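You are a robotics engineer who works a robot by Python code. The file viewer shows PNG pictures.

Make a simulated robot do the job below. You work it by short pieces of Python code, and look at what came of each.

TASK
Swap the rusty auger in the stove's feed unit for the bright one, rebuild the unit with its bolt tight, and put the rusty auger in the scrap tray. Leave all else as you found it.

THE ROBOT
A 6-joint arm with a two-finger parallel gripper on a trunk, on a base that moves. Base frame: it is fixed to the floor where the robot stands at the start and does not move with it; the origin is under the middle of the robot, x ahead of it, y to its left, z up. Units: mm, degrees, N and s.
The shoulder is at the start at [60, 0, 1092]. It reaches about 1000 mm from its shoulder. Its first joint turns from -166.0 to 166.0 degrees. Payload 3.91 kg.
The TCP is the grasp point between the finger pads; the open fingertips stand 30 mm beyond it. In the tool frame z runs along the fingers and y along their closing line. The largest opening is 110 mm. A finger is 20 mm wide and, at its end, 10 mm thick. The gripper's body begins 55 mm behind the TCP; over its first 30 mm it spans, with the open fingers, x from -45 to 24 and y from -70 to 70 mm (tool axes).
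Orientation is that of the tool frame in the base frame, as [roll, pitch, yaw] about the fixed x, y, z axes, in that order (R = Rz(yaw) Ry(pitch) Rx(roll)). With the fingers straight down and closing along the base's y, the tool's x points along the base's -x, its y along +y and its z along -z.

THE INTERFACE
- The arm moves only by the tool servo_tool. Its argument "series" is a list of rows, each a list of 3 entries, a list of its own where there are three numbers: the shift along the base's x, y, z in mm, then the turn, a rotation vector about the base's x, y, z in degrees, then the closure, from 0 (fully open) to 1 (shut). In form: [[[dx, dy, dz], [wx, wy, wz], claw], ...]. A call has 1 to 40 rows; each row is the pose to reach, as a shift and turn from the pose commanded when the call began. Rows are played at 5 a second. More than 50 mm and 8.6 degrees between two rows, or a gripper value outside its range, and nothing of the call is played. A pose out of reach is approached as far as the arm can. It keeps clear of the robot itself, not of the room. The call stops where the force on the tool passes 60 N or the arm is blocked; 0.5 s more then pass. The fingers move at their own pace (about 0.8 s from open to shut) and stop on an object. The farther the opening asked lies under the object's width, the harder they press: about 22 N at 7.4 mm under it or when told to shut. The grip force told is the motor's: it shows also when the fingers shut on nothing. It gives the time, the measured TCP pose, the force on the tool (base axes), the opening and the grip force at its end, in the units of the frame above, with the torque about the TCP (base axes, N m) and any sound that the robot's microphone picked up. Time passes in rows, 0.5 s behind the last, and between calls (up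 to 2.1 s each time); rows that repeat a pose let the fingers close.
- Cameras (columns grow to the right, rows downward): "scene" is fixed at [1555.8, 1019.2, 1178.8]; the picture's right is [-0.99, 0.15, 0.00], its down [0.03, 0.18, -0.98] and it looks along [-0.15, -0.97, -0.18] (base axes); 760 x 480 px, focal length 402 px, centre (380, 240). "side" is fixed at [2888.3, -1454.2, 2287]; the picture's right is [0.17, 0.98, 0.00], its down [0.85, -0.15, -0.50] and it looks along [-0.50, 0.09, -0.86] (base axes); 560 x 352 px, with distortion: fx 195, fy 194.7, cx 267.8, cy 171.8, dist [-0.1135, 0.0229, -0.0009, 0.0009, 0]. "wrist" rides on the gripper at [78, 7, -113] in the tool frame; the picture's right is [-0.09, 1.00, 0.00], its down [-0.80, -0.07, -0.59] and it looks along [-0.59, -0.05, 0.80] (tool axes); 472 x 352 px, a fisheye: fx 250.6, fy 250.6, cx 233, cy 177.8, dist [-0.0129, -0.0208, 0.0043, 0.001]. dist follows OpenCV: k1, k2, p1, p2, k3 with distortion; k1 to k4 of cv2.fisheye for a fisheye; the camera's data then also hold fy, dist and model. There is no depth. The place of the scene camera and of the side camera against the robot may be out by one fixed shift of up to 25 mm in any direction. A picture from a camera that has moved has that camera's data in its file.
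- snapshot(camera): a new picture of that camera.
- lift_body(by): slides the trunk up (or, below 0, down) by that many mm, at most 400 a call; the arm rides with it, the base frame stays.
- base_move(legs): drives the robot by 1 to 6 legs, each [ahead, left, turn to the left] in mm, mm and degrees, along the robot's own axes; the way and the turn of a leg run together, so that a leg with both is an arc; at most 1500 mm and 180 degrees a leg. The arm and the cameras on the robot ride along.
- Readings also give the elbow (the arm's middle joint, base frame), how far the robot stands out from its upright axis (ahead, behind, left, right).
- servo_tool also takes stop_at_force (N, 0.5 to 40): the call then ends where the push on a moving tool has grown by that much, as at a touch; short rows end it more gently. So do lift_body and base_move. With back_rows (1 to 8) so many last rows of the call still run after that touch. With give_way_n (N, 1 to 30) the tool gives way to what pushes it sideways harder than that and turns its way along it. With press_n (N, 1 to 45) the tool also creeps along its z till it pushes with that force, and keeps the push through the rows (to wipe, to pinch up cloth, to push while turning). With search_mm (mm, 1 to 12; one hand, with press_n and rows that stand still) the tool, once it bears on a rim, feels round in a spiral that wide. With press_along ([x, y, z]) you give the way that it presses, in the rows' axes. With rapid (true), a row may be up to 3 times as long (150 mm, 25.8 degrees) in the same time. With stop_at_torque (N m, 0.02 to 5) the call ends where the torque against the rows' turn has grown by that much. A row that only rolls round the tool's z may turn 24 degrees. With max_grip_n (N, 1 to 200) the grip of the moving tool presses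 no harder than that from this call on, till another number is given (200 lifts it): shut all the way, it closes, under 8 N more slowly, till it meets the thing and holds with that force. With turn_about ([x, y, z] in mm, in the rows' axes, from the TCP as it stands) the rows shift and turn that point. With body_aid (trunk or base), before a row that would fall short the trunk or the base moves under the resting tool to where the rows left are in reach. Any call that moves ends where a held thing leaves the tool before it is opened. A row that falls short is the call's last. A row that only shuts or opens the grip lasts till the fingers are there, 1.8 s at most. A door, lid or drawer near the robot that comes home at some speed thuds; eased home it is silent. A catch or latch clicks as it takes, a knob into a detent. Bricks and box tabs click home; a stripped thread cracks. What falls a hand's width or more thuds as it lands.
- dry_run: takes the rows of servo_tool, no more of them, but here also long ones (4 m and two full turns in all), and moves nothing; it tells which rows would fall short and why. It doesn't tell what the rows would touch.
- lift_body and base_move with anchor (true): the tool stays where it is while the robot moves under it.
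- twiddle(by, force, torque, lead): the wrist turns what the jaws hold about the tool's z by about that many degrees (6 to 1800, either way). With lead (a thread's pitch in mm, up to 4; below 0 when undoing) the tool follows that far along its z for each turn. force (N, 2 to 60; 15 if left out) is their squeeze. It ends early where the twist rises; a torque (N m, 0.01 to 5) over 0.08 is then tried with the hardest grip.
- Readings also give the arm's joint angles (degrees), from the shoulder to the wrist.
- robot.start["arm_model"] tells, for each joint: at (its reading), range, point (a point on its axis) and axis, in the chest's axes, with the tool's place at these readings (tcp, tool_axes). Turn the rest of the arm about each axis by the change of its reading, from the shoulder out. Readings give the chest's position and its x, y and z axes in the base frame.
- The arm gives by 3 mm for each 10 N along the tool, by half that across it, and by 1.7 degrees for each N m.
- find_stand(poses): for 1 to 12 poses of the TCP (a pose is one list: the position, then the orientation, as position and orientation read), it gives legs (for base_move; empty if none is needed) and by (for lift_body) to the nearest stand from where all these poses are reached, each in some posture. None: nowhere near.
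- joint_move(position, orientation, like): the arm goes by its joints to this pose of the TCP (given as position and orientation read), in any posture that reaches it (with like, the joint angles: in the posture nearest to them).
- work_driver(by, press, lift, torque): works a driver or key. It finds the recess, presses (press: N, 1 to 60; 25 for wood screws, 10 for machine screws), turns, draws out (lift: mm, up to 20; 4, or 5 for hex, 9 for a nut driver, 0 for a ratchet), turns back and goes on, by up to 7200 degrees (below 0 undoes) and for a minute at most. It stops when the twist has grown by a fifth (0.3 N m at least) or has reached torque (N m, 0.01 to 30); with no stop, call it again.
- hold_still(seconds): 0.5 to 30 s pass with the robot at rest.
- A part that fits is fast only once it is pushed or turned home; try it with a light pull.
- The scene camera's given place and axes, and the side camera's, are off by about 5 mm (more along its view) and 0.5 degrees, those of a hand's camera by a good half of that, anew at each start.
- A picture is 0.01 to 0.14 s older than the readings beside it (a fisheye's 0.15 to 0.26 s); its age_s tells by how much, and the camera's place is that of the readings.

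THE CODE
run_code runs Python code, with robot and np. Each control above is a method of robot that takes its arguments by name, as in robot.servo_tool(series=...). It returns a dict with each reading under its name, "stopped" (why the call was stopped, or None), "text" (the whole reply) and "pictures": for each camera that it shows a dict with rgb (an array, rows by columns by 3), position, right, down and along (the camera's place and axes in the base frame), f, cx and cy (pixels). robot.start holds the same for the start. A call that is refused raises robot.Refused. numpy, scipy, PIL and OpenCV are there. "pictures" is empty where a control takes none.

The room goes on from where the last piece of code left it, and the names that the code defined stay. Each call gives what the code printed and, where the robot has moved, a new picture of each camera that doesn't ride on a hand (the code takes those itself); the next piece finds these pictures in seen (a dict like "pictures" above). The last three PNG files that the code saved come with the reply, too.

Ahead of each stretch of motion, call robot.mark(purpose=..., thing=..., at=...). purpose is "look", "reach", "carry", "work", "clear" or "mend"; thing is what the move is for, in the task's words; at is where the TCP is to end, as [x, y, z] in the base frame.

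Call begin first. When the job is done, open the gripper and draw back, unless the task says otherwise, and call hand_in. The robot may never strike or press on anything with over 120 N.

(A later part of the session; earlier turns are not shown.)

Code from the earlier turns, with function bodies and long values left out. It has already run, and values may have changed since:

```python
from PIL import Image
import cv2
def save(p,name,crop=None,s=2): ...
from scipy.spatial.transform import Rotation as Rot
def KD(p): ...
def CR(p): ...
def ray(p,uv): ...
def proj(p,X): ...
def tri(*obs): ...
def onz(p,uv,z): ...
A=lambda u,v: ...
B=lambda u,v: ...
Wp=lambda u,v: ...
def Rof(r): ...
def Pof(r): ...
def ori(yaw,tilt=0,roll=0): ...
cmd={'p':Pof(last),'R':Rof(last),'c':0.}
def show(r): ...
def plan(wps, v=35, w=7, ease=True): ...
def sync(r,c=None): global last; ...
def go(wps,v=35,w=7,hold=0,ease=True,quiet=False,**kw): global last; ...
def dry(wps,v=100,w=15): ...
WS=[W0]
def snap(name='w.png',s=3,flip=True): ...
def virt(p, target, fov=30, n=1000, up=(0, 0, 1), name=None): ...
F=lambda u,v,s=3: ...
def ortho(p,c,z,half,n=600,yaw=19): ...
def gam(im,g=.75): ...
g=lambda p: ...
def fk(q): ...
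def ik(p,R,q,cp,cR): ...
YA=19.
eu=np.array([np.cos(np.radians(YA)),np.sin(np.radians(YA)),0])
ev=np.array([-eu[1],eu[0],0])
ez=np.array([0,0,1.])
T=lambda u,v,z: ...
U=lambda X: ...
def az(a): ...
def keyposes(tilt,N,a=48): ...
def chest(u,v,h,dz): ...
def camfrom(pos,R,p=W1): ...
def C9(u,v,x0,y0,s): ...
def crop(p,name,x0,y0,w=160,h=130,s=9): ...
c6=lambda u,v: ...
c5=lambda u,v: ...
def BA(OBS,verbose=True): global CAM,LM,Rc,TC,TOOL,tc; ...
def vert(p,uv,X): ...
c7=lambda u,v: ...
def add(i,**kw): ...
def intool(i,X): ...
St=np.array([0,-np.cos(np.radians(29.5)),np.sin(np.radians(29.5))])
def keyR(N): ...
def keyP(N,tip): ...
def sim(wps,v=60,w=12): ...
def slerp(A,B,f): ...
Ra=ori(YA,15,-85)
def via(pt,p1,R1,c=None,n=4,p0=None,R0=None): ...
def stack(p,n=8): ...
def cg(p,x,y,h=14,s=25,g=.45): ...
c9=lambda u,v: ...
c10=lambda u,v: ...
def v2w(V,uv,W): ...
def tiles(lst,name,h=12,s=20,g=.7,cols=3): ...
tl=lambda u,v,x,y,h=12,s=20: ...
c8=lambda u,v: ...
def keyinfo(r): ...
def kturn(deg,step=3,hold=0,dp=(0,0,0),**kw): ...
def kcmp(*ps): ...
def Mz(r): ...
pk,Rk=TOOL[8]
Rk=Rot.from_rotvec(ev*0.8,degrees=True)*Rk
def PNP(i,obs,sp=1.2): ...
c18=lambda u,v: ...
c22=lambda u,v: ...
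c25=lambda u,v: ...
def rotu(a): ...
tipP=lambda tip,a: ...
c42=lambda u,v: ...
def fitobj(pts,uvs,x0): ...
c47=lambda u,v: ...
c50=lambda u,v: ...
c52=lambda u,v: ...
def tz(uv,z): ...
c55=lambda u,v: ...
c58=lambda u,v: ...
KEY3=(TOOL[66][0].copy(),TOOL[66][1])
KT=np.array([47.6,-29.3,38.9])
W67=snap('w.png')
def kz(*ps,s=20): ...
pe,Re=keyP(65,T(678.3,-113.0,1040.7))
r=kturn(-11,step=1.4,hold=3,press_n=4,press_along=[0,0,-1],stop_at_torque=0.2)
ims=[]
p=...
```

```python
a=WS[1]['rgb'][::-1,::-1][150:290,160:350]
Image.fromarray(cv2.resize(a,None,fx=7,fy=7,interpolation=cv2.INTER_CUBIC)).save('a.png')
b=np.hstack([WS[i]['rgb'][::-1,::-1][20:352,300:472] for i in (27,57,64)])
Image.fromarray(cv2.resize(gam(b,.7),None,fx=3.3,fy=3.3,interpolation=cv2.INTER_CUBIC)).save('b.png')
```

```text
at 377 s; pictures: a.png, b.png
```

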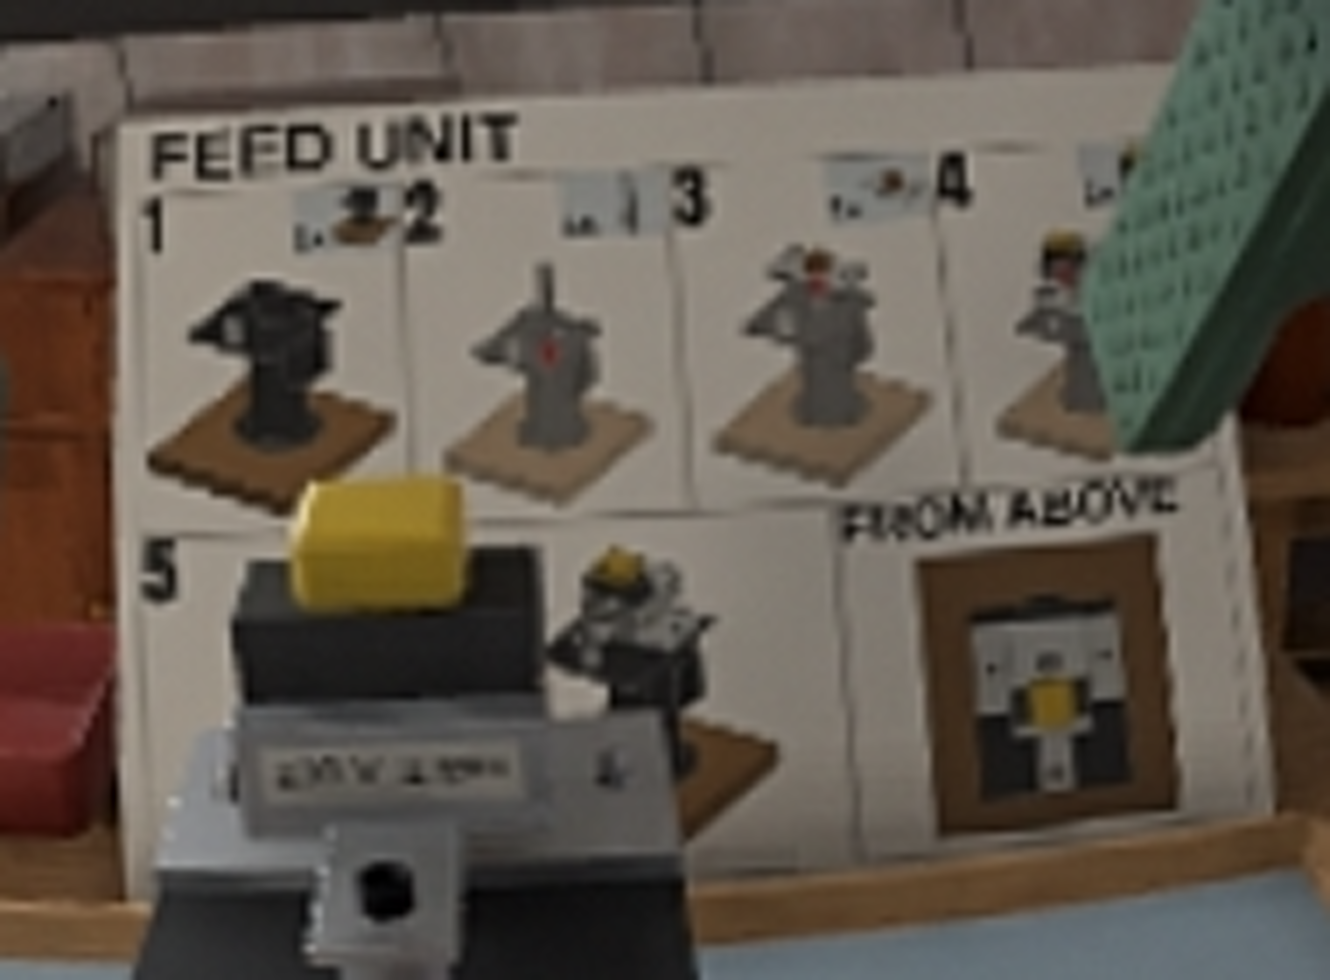

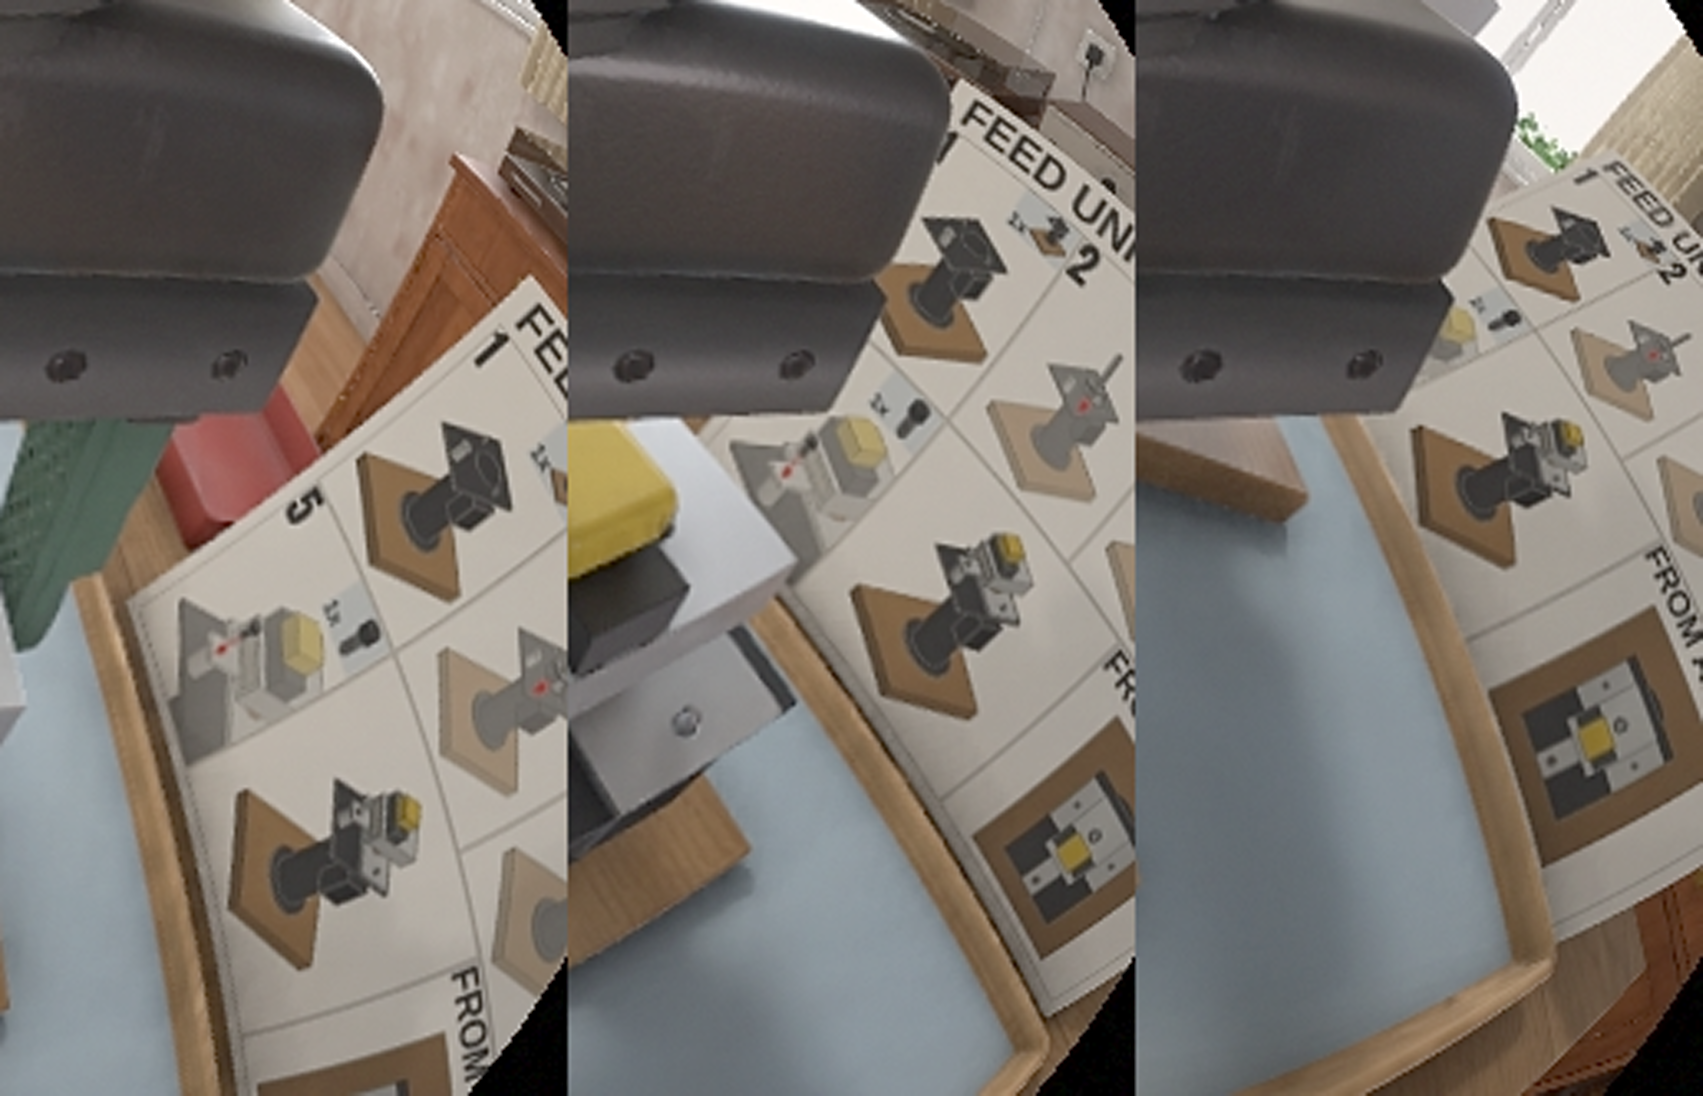

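```python
robot.mark(purpose="carry",thing="hex key out of the bolt",at=[float(x) for x in cmd['p']+16*ez])
rows=[[[0,0,0.3],[0,0,1.5],1],[[0,0,0.8],[0,0,3],1],[[0,0,2.5],[0,0,4],1],[[0,0,5],[0,0,4.5],1],[[0,0,8],[0,0,5],1],[[0,0,12],[0,0,5.5],1],[[0,0,16],[0,0,6],1]]
r=robot.servo_tool(series=rows,turn_about=[float(x) for x in cmd['R'].apply(KT)],stop_at_force=12);sync(r);show(r);keyinfo(r)
p=snap('w.png'); kcmp(W67,p)
print(U(pk),Rk.as_euler('xyz',degrees=True),U(KEY3[0]),KEY3[1].as_euler('xyz',degrees=True),Ra.as_euler('xyz',degrees=True))
```

```text
{'stopped': None, 'position': [631.0, 136.0, 1100.7], 'orientation': [119.4, 0.3, -0.4], 'ft_force': [0.0, 0.8, 0.0], 'moment': [0.01, 0.04, -0.03], 'grip_width': 4.5, 'gripper_force': 21.9, 'joint angles': [-35.0, 39.1, 0.0, 96.5, -45.2, 90.1, -125.0]}
  > joints allow a turn about the tool's z of: [290.0, -40.0]
N 70.6 tip [ 679.1  -110.98 1055.83] F(N,L,z) [0.8  0.01 0.  ] M@tip [ 0.04  0.03 -0.07] w 4.5 None
W 74
[ 644.53 -287.62  880.41] [-152.5     0.23  -71.14] [ 643.74 -289.03  881.05] [-152.44    0.24  -71.  ] [-165.05    1.29  -75.83]
at 379 s; pictures: scene, side, w.png, a.png
```

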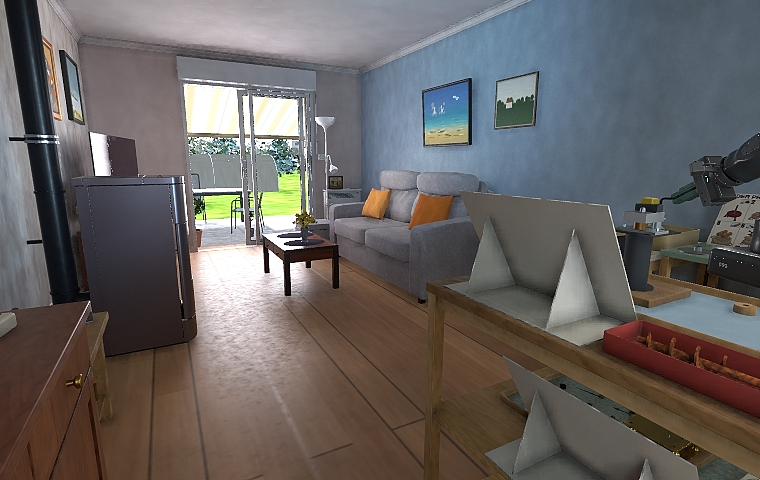

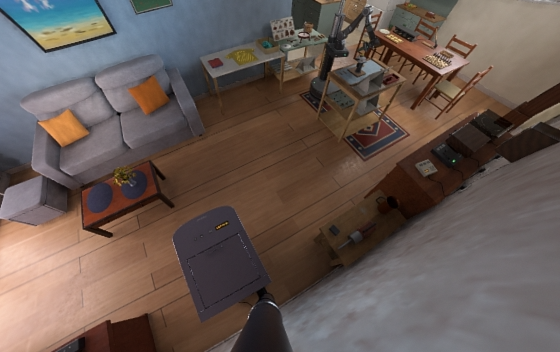

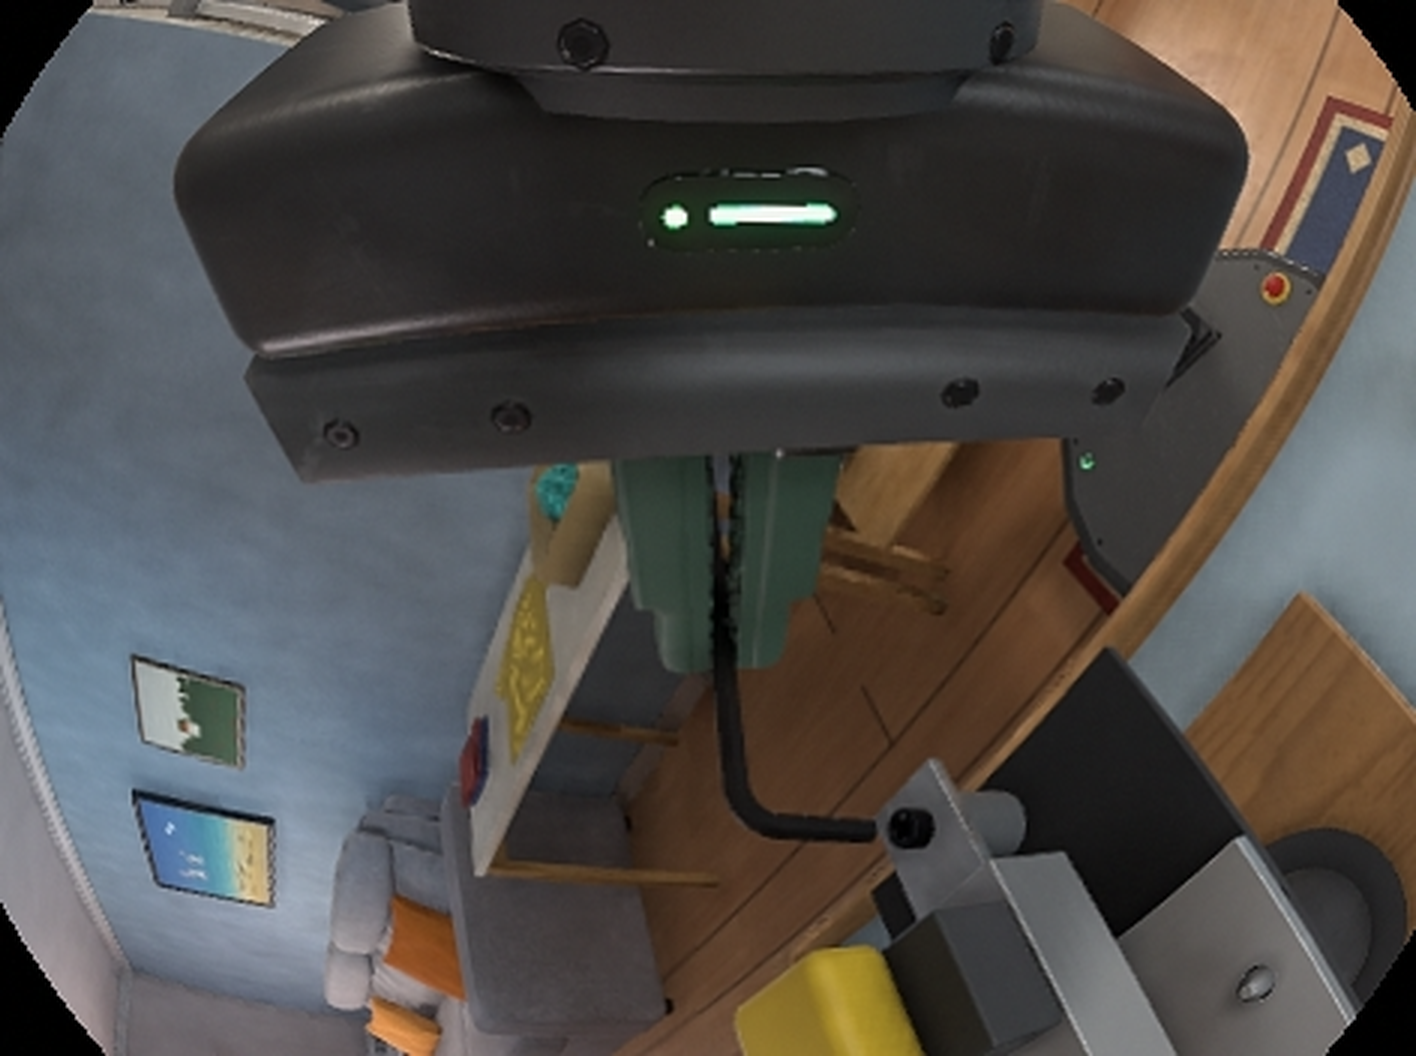

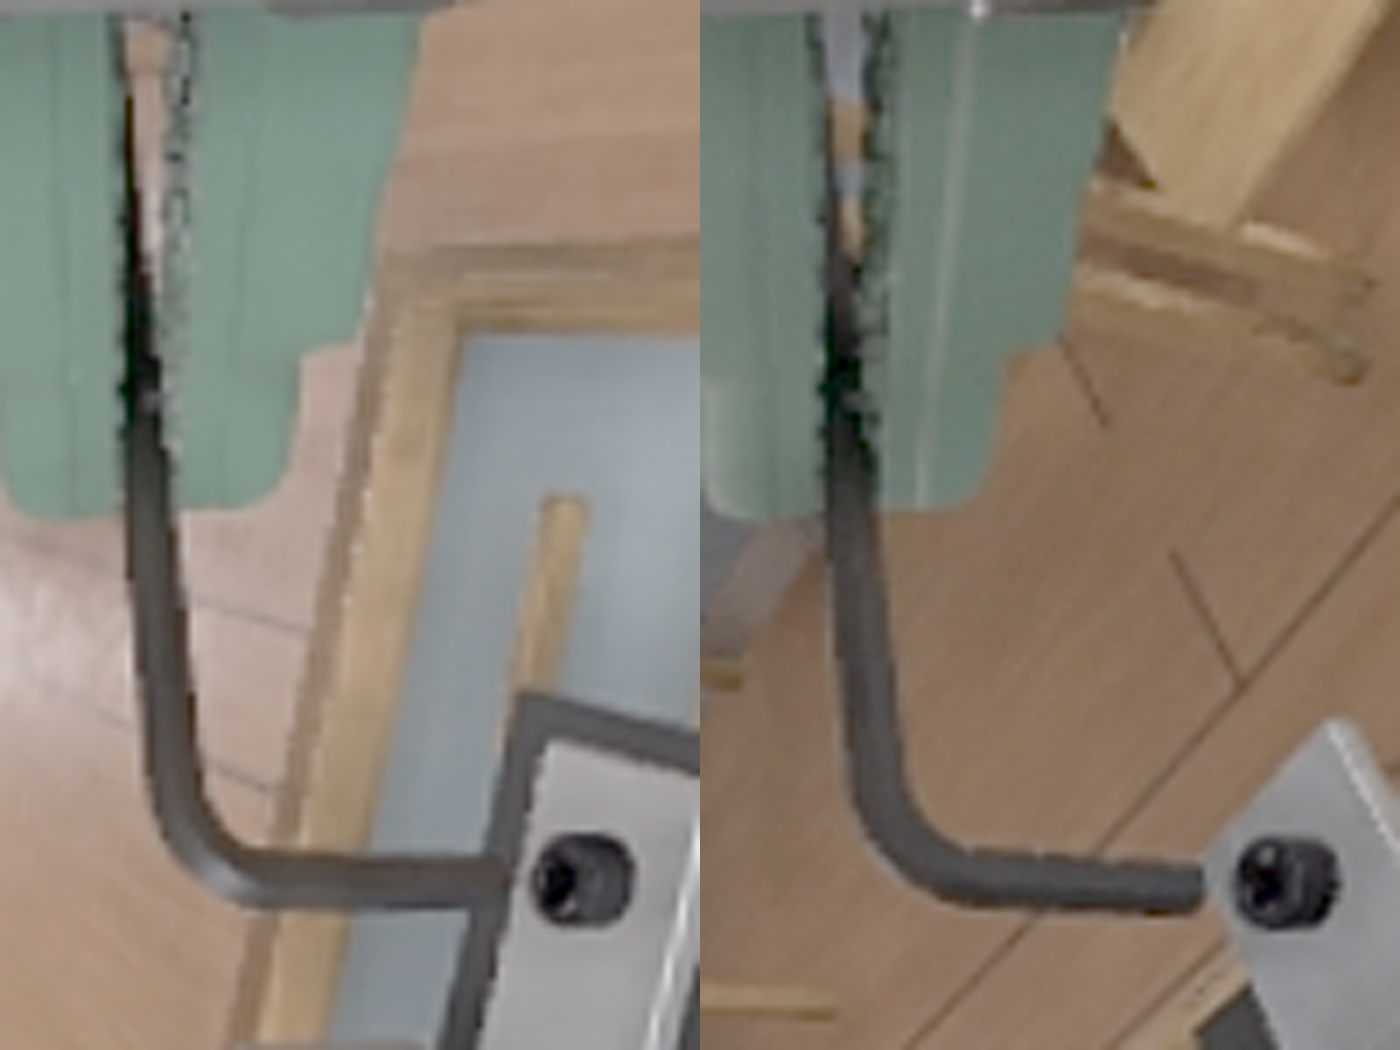

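```python
R0=cmd['R'];pK,RK=KEY3
wps=[(T(630,-100,1125),slerp(R0,Ra,.22),None),(T(617,-195,1112),slerp(R0,Ra,.7),None),(T(615,-275,1010),Ra,None),(pK+27*ez,slerp(RK,Ra,.12),None),(pK+7*ez,RK,None)]
sim(wps)
pts={'tip':[KT],'bend':[KT-35*St],'cam':[np.array([78+a,7+b,-113+c]) for a in(-20,22) for b in(-22,22) for c in(-20,20)],'body':[np.array([x,y,z]) for x in(-45,24) for y in np.linspace(-70,70,7) for z in(-55,-85)],'fing':[np.array([x,y,30]) for x in(-10,10) for y in(-12,12)]}
boxes=[((703,-140,1009),(785,-84,1092)),((665,-164,1000),(790,-60,1020)),((665,-124,1009),(705,-100,1046)),((650,-200,847),(830,-25,866))]
def dist(X):
    X=U(X);return min(np.linalg.norm(np.maximum(0,np.maximum(np.array(a)-X,X-np.array(b)))) for a,b in boxes)
rows=plan(wps,35,6.5)[0];print(len(rows))
for a,b,_ in rows:
    p=cmd['p']+a;R=Rot.from_rotvec(b,degrees=True)*cmd['R']
    print(U(p).round(),U(p+R.apply(KT)).round(),{k:round(min(dist(p+R.apply(x)) for x in v)) for k,v in pts.items()})
print(robot.dry_run(series=rows)['text'])
```

```text
[ 635.  -89. 1113.] z [-0.32 -0.73 -0.6 ] x [ 0.89 -0.45  0.08] [ -31.   33.   97.  -40.   88. -122.] 0.0
[ 630. -101. 1125.] z [-0.32 -0.64 -0.7 ] x [ 0.81 -0.57  0.15] [ -28.   29.   96.  -35.   86. -119.] 0.0
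[ 627. -124. 1122.] z [-0.29 -0.53 -0.8 ] x [ 0.7  -0.68  0.2 ] [ -23.   27.   96.  -31.   81. -117.] 0.0
[ 624. -146. 1119.] z [-0.24 -0.42 -0.87] x [ 0.58 -0.78  0.22] [ -17.   25.   95.  -26.   75. -115.] 0.0
[ 621. -169. 1116.] z [-0.17 -0.32 -0.93] x [ 0.45 -0.87  0.21] [ -12.   23.   95.  -20.   70. -114.] 0.0
[ 618. -191. 1113.] z [-0.08 -0.22 -0.97] x [ 0.31 -0.93  0.18] [  -6.   22.   95.  -14.   65. -114.] 0.0
[ 616. -220. 1081.] z [ 0.03 -0.13 -0.99] x [ 0.16 -0.98  0.13] [   1.   24.   96.   -7.   55. -116.] 0.0
[ 616. -250. 1042.] z [ 0.15 -0.05 -0.99] x [ 0.02 -1.    0.05] [   8.   28.   97.    3.   46. -120.] 0.0
[ 618. -276. 1001.] z [ 0.28 -0.   -0.96] x [-0.08 -1.   -0.02] [  14.   33.   97.   15.   38. -130.] 0.0
[ 633. -284.  945.] z [ 0.38 -0.   -0.93] x [-0.04 -1.   -0.01] [  16.   40.   96.   29.   28. -146.] 0.0
[ 644. -289.  888.] z [ 0.46  0.   -0.89] x [ 0. -1. -0.] [  19.   48.   94.   50.   23. -172.] 0.0
22
[ 640.  -79. 1103.] [ 678. -113. 1058.] {'tip': 12, 'bend': 25, 'cam': 70, 'body': 59, 'fing': 39}
[ 638.  -83. 1107.] [ 677. -118. 1064.] {'tip': 18, 'bend': 29, 'cam': 71, 'body': 57, 'fing': 43}
[ 635.  -90. 1114.] [ 675. -125. 1072.] {'tip': 26, 'bend': 36, 'cam': 79, 'body': 53, 'fing': 49}
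[ 632.  -96. 1121.] [ 672. -132. 1080.] {'tip': 31, 'bend': 44, 'cam': 92, 'body': 51, 'fing': 56}
[ 629. -105. 1124.] [ 670. -142. 1084.] {'tip': 33, 'bend': 51, 'cam': 99, 'body': 45, 'fing': 59}
[ 628. -117. 1123.] [ 669. -155. 1084.] {'tip': 38, 'bend': 57, 'cam': 104, 'body': 39, 'fing': 59}
[ 626. -129. 1121.] [ 667. -168. 1083.] {'tip': 46, 'bend': 66, 'cam': 109, 'body': 41, 'fing': 60}
[ 624. -142. 1119.] [ 665. -181. 1082.] {'tip': 56, 'bend': 76, 'cam': 113, 'body': 47, 'fing': 63}
[ 623. -154. 1118.] [ 663. -195. 1082.] {'tip': 67, 'bend': 88, 'cam': 118, 'body': 53, 'fing': 65}
[ 621. -166. 1116.] [ 661. -208. 1081.] {'tip': 75, 'bend': 100, 'cam': 127, 'body': 55, 'fing': 69}
[ 619. -178. 1114.] [ 659. -221. 1080.] {'tip': 83, 'bend': 109, 'cam': 138, 'body': 58, 'fing': 74}
[ 618. -190. 1113.] [ 657. -235. 1079.] {'tip': 93, 'bend': 116, 'cam': 151, 'body': 63, 'fing': 76}
[ 617. -205. 1100.] [ 655. -250. 1067.] {'tip': 99, 'bend': 118, 'cam': 158, 'body': 57, 'fing': 70}
[ 616. -221. 1079.] [ 654. -268. 1047.] {'tip': 108, 'bend': 122, 'cam': 165, 'body': 49, 'fing': 68}
[ 616. -238. 1058.] [ 653. -285. 1026.] {'tip': 122, 'bend': 132, 'cam': 178, 'body': 55, 'fing': 74}
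[ 616. -254. 1037.] [ 651. -303. 1006.] {'tip': 139, 'bend': 146, 'cam': 190, 'body': 72, 'fing': 87}
[ 615. -270. 1016.] [ 650. -320.  985.] {'tip': 157, 'bend': 162, 'cam': 197, 'body': 90, 'fing': 102}
[ 622. -278.  987.] [ 658. -328.  958.] {'tip': 157, 'bend': 162, 'cam': 193, 'body': 81, 'fing': 114}
[ 631. -283.  954.] [ 670. -332.  928.] {'tip': 145, 'bend': 147, 'cam': 188, 'body': 76, 'fing': 93}
[ 640. -287.  922.] [ 682. -335.  898.] {'tip': 139, 'bend': 139, 'cam': 189, 'body': 80, 'fing': 81}
[ 644. -289.  899.] [ 687. -337.  877.] {'tip': 137, 'bend': 137, 'cam': 190, 'body': 81, 'fing': 79}
[ 644. -289.  888.] [ 688. -337.  867.] {'tip': 137, 'bend': 137, 'cam': 188, 'body': 81, 'fing': 79}
every row is in reach
at 379 s; pictures: scene, side
```

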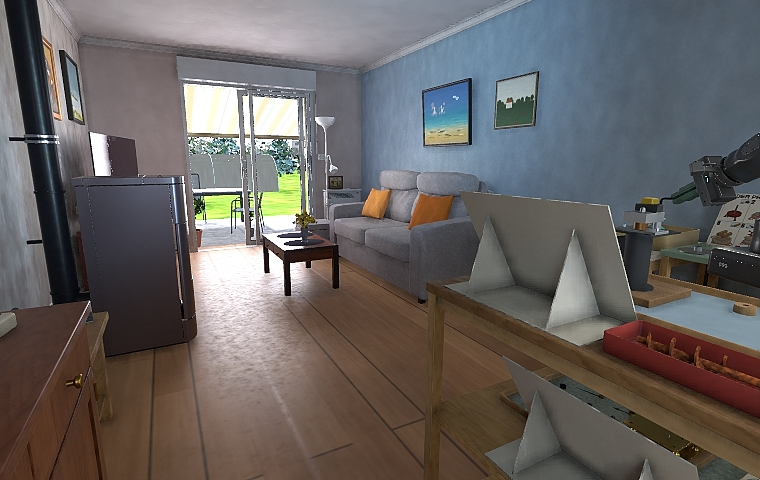

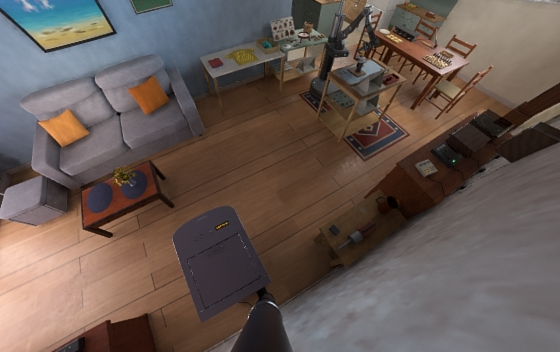

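```python
robot.mark(purpose="carry",thing="hex key back to its rests",at=[float(x) for x in pK])
r=go(wps,v=35,w=6.5)
p=snap('w.png');print(U(Pof(r)),U(pK))
def cmp2(*ps): Image.fromarray(np.hstack([cv2.resize(gam(p['rgb'][::-1,::-1][160:310,190:320],.5),None,fx=4.5,fy=4.5,interpolation=cv2.INTER_CUBIC) for p in ps])).save('a.png')
cmp2(WS[65],WS[66],p)
for i in (7,8,16,17,64,65,66): print(i,U(WS[i]['tp']))
```

```text
{'stopped': None, 'position': [703.3, -64.1, 888.1], 'orientation': [-152.5, 0.0, -71.2], 'ft_force': [0.5, 0.4, 0.0], 'moment': [-0.02, 0.01, -0.01], 'grip_width': 4.5, 'gripper_force': 22.0, 'joint angles': [17.0, 49.0, 0.0, 93.5, 48.5, 21.2, -169.1]}
  > joints allow a turn about the tool's z of: [340.0, 0.0]
W 75
[ 644.11 -289.58  888.1 ] [ 643.74 -289.03  881.05]
7 [ 643.96 -289.1   881.3 ]
8 [ 644.38 -287.87  880.7 ]
16 [ 646.7 -287.3  883.6]
17 [ 644.64 -288.07  881.2 ]
64 [ 636.44 -285.77  899.7 ]
65 [ 636.44 -285.77  899.7 ]
66 [ 642.85 -289.57  881.4 ]
at 384 s; pictures: scene, side, w.png, a.png
```

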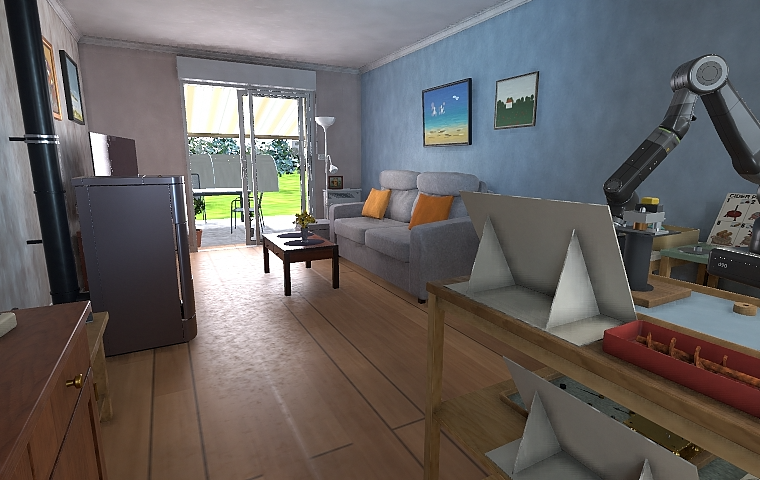

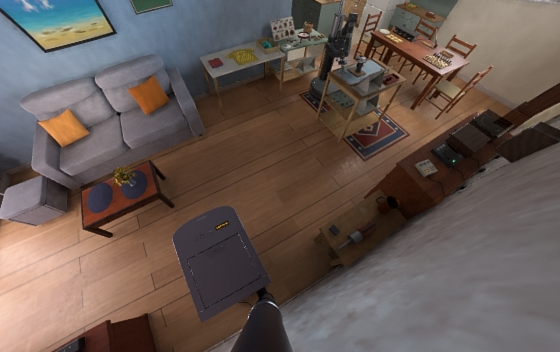

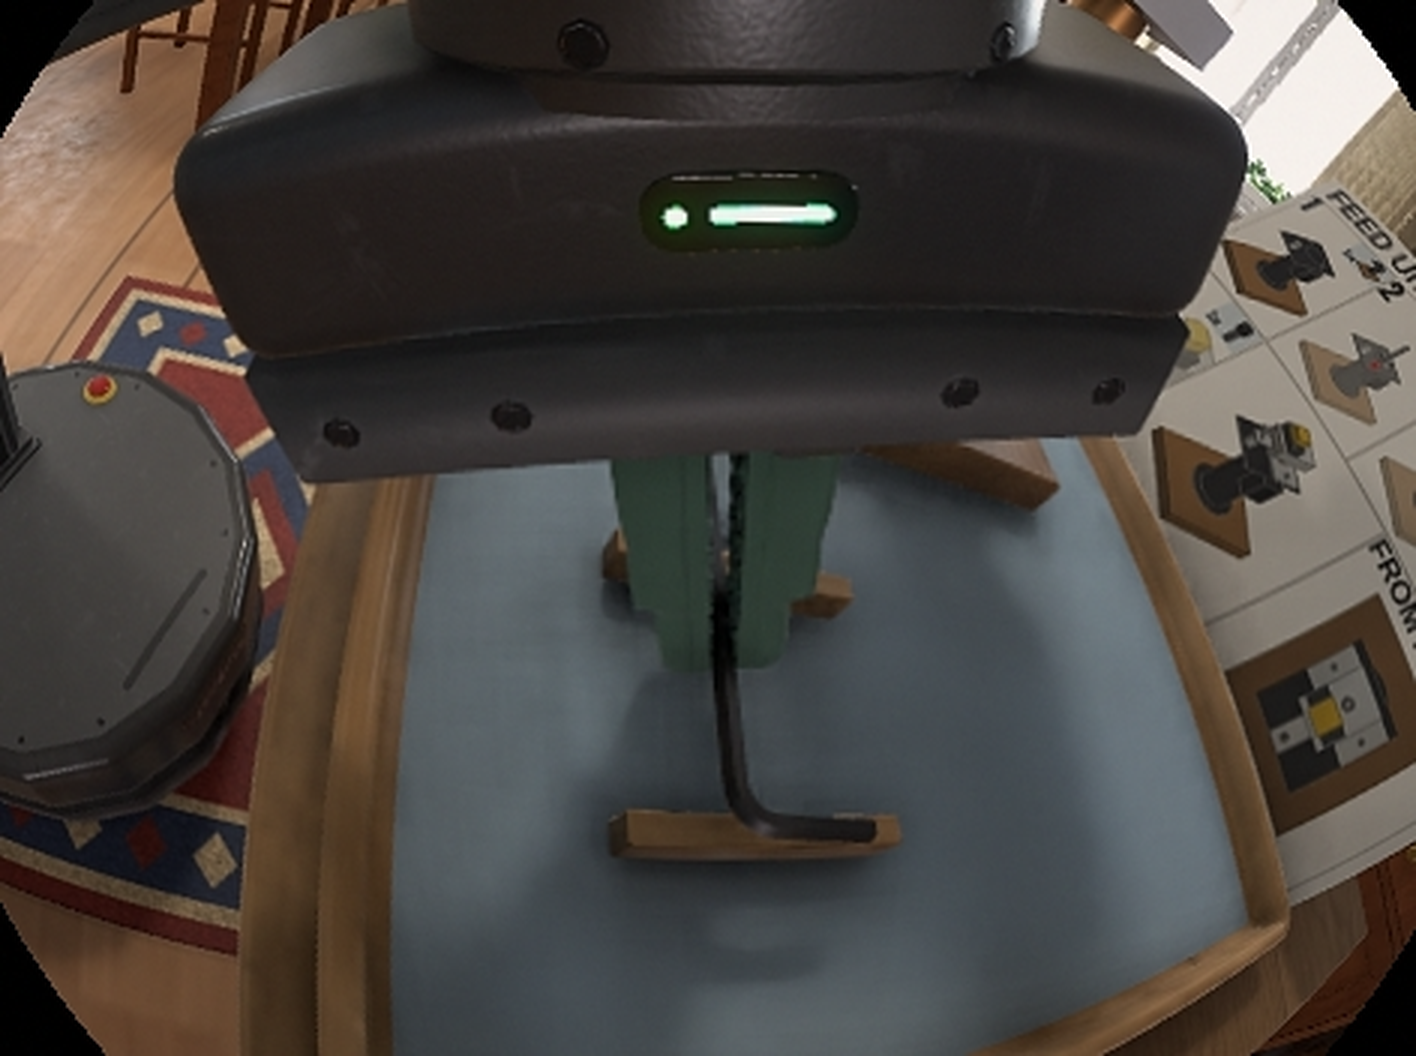

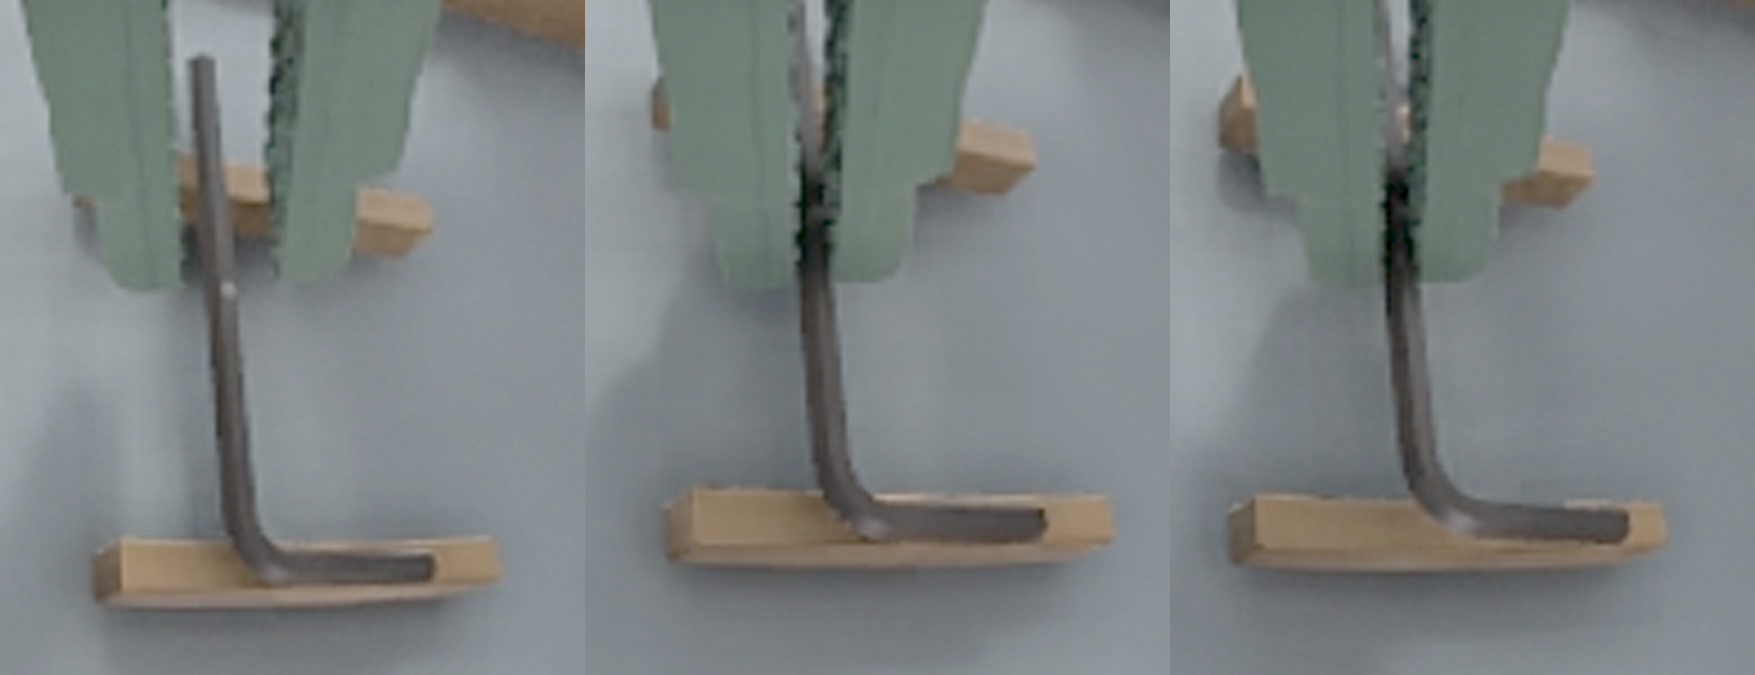

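```python
pt=cmd['p']-7.3*ez+0.7*ev
robot.mark(purpose="carry",thing="hex key onto its rests",at=[float(x) for x in pt])
r=go([(pt,None,None)],v=2,ease=False,stop_at_force=4)
p=snap('w.png');print(U(Pof(r)));cmp2(WS[17],WS[66],p)
```

```text
{'stopped': "stopped in row 4: the force on the tool changed by as much as was asked; the commanded pose now lies on the row's line, as far along as the tool got", 'position': [703.9, -63.1, 882.6], 'orientation': [-152.5, 0.1, -71.2], 'ft_force': [-0.1, 0.1, 1.5], 'moment': [0.06, -0.02, -0.01], 'grip_width': 4.5, 'gripper_force': 22.2, 'joint angles': [17.2, 49.8, 0.0, 93.3, 49.7, 21.0, -170.5]}
  > joints allow a turn about the tool's z of: [340.0, 0.0]
  > stopped in row 4: the force on the tool changed by as much as was asked; the commanded pose now lies on the row's line, as far along as the tool got
W 76
[ 645.01 -288.83  882.6 ]
at 386 s; pictures: scene, side, w.png, a.png
```

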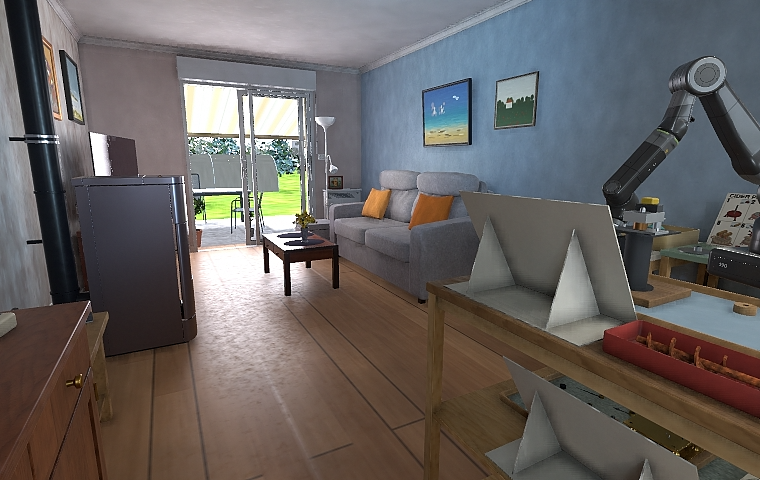

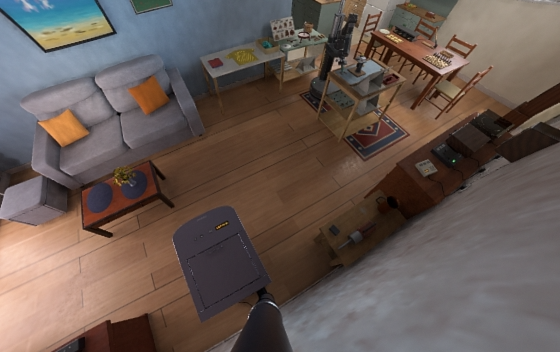

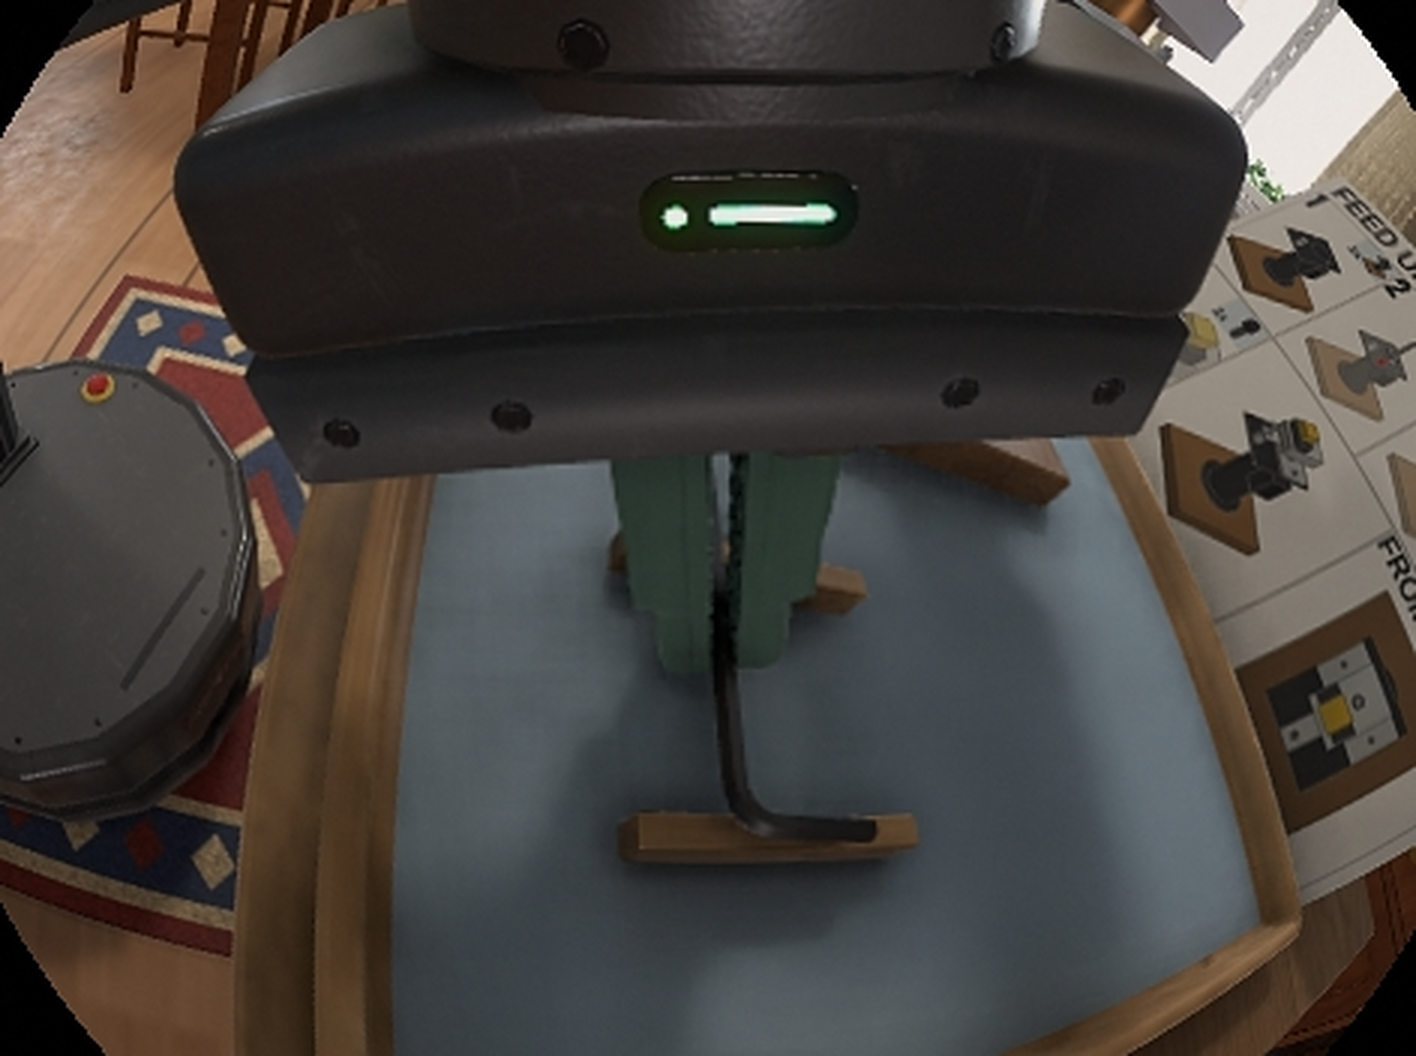

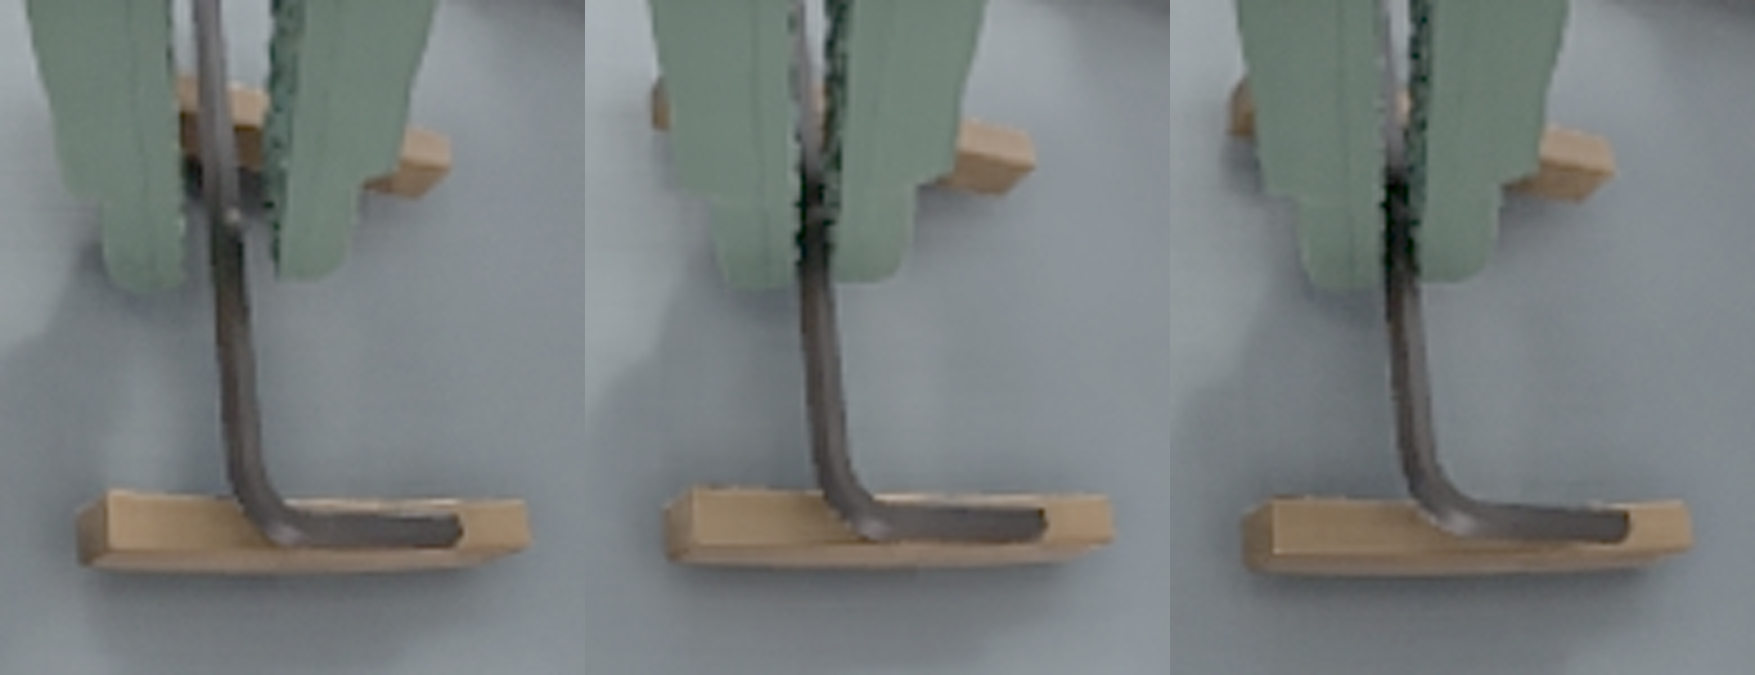

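```python
print(U(WS[2]['tp']),U(WS[2]['tR'].apply([0,0,1])),U(WS[1]['tp']),U(WS[1]['tR'].apply([0,0,1])))
zt=cmd['R'].apply([0,0,1])
out=[(cmd['p']-25*zt,slerp(cmd['R'],Ra,.08),.885),(T(595,-265,985),ori(YA,22,-65),.4),(T(530,-215,1050),ori(YA,45,-25),0)]
c0=cmd['c'];cmd['c']=.885
rows=plan(out,30,7)[0];cmd['c']=c0
cl=[min(dist(cmd['p']+a+(Rot.from_rotvec(b,degrees=True)*cmd['R']).apply(x)) for k in('cam','body','fing') for x in pts[k]) for a,b,_ in rows]
dr=robot.dry_run(series=rows)['text'];print(len(rows),np.round(cl),dr);sim(out)
if min(cl)>50 and 'every row' in dr:
    robot.mark(purpose="clear",thing="hex key",at=[float(x) for x in out[-1][0]])
    r=go([(None,None,.885)],ease=False)
    if r['grip_width']>9:
        r=go(out,v=30,w=7)
    p=snap('w.png')
```

```text
[ 648.87 -185.46 1083.3 ] [ 0.37  0.03 -0.93] [ 582.13 -144.92 1172.6 ] [ 0.67  0.03 -0.75]
13 [ 79.  80.  81.  83.  90.  99. 106. 105. 106. 109. 112. 115. 117.] every row is in reach
[ 624. -283.  924.] z [ 0.43 -0.   -0.9 ] x [-0.1  -0.99 -0.04] [  18.   42.   97.   40.   24. -156.] 0.0
[ 608. -273.  959.] z [ 0.4  -0.   -0.92] x [-0.27 -0.96 -0.11] [  17.   36.  101.   32.   27. -136.] 0.0
[ 591. -262.  989.] z [ 0.4   0.01 -0.92] x [-0.42 -0.89 -0.19] [  17.   31.  103.   30.   30. -123.] 0.0
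[ 576. -250. 1004.] z [ 0.48  0.03 -0.88] x [-0.51 -0.8  -0.31] [  21.   27.  106.   40.   32. -125.] 0.0
[ 561. -239. 1019.] z [ 0.56  0.04 -0.83] x [-0.58 -0.69 -0.43] [  24.   24.  109.   51.   33. -128.] 0.0
[ 545. -227. 1035.] z [ 0.64  0.03 -0.77] x [-0.63 -0.56 -0.54] [  28.   20.  112.   60.   35. -129.] 0.0
[ 530. -215. 1050.] z [ 0.71  0.   -0.71] x [-0.64 -0.42 -0.64] [  32.   16.  116.   68.   37. -130.] 0.0
{'stopped': None, 'position': [703.9, -63.5, 882.1], 'orientation': [-152.5, 0.1, -71.2], 'ft_force': [-0.1, 0.5, -0.6], 'moment': [0.04, -0.01, -0.02], 'grip_width': 12.5, 'gripper_force': 0.0, 'joint angles': [17.2, 49.9, 0.0, 93.2, 49.6, 21.1, -170.4]}
  > mean force: [0.52, 0.31, 0.74]
  > joints allow a turn about the tool's z of: [340.0, 0.0]
{'stopped': None, 'position': [568.8, -30.1, 1050.5], 'orientation': [-156.6, 39.7, -127.0], 'ft_force': [-0.2, 0.4, 0.4], 'moment': [-0.01, -0.01, 0.01], 'grip_width': 107.5, 'gripper_force': 0.0, 'joint angles': [29.7, 17.1, 0.0, 116.0, 69.9, 34.4, -130.1]}
  > joints allow a turn about the tool's z of: [300.0, -40.0]
W 77
at 389 s; pictures: scene, side, w.png
```

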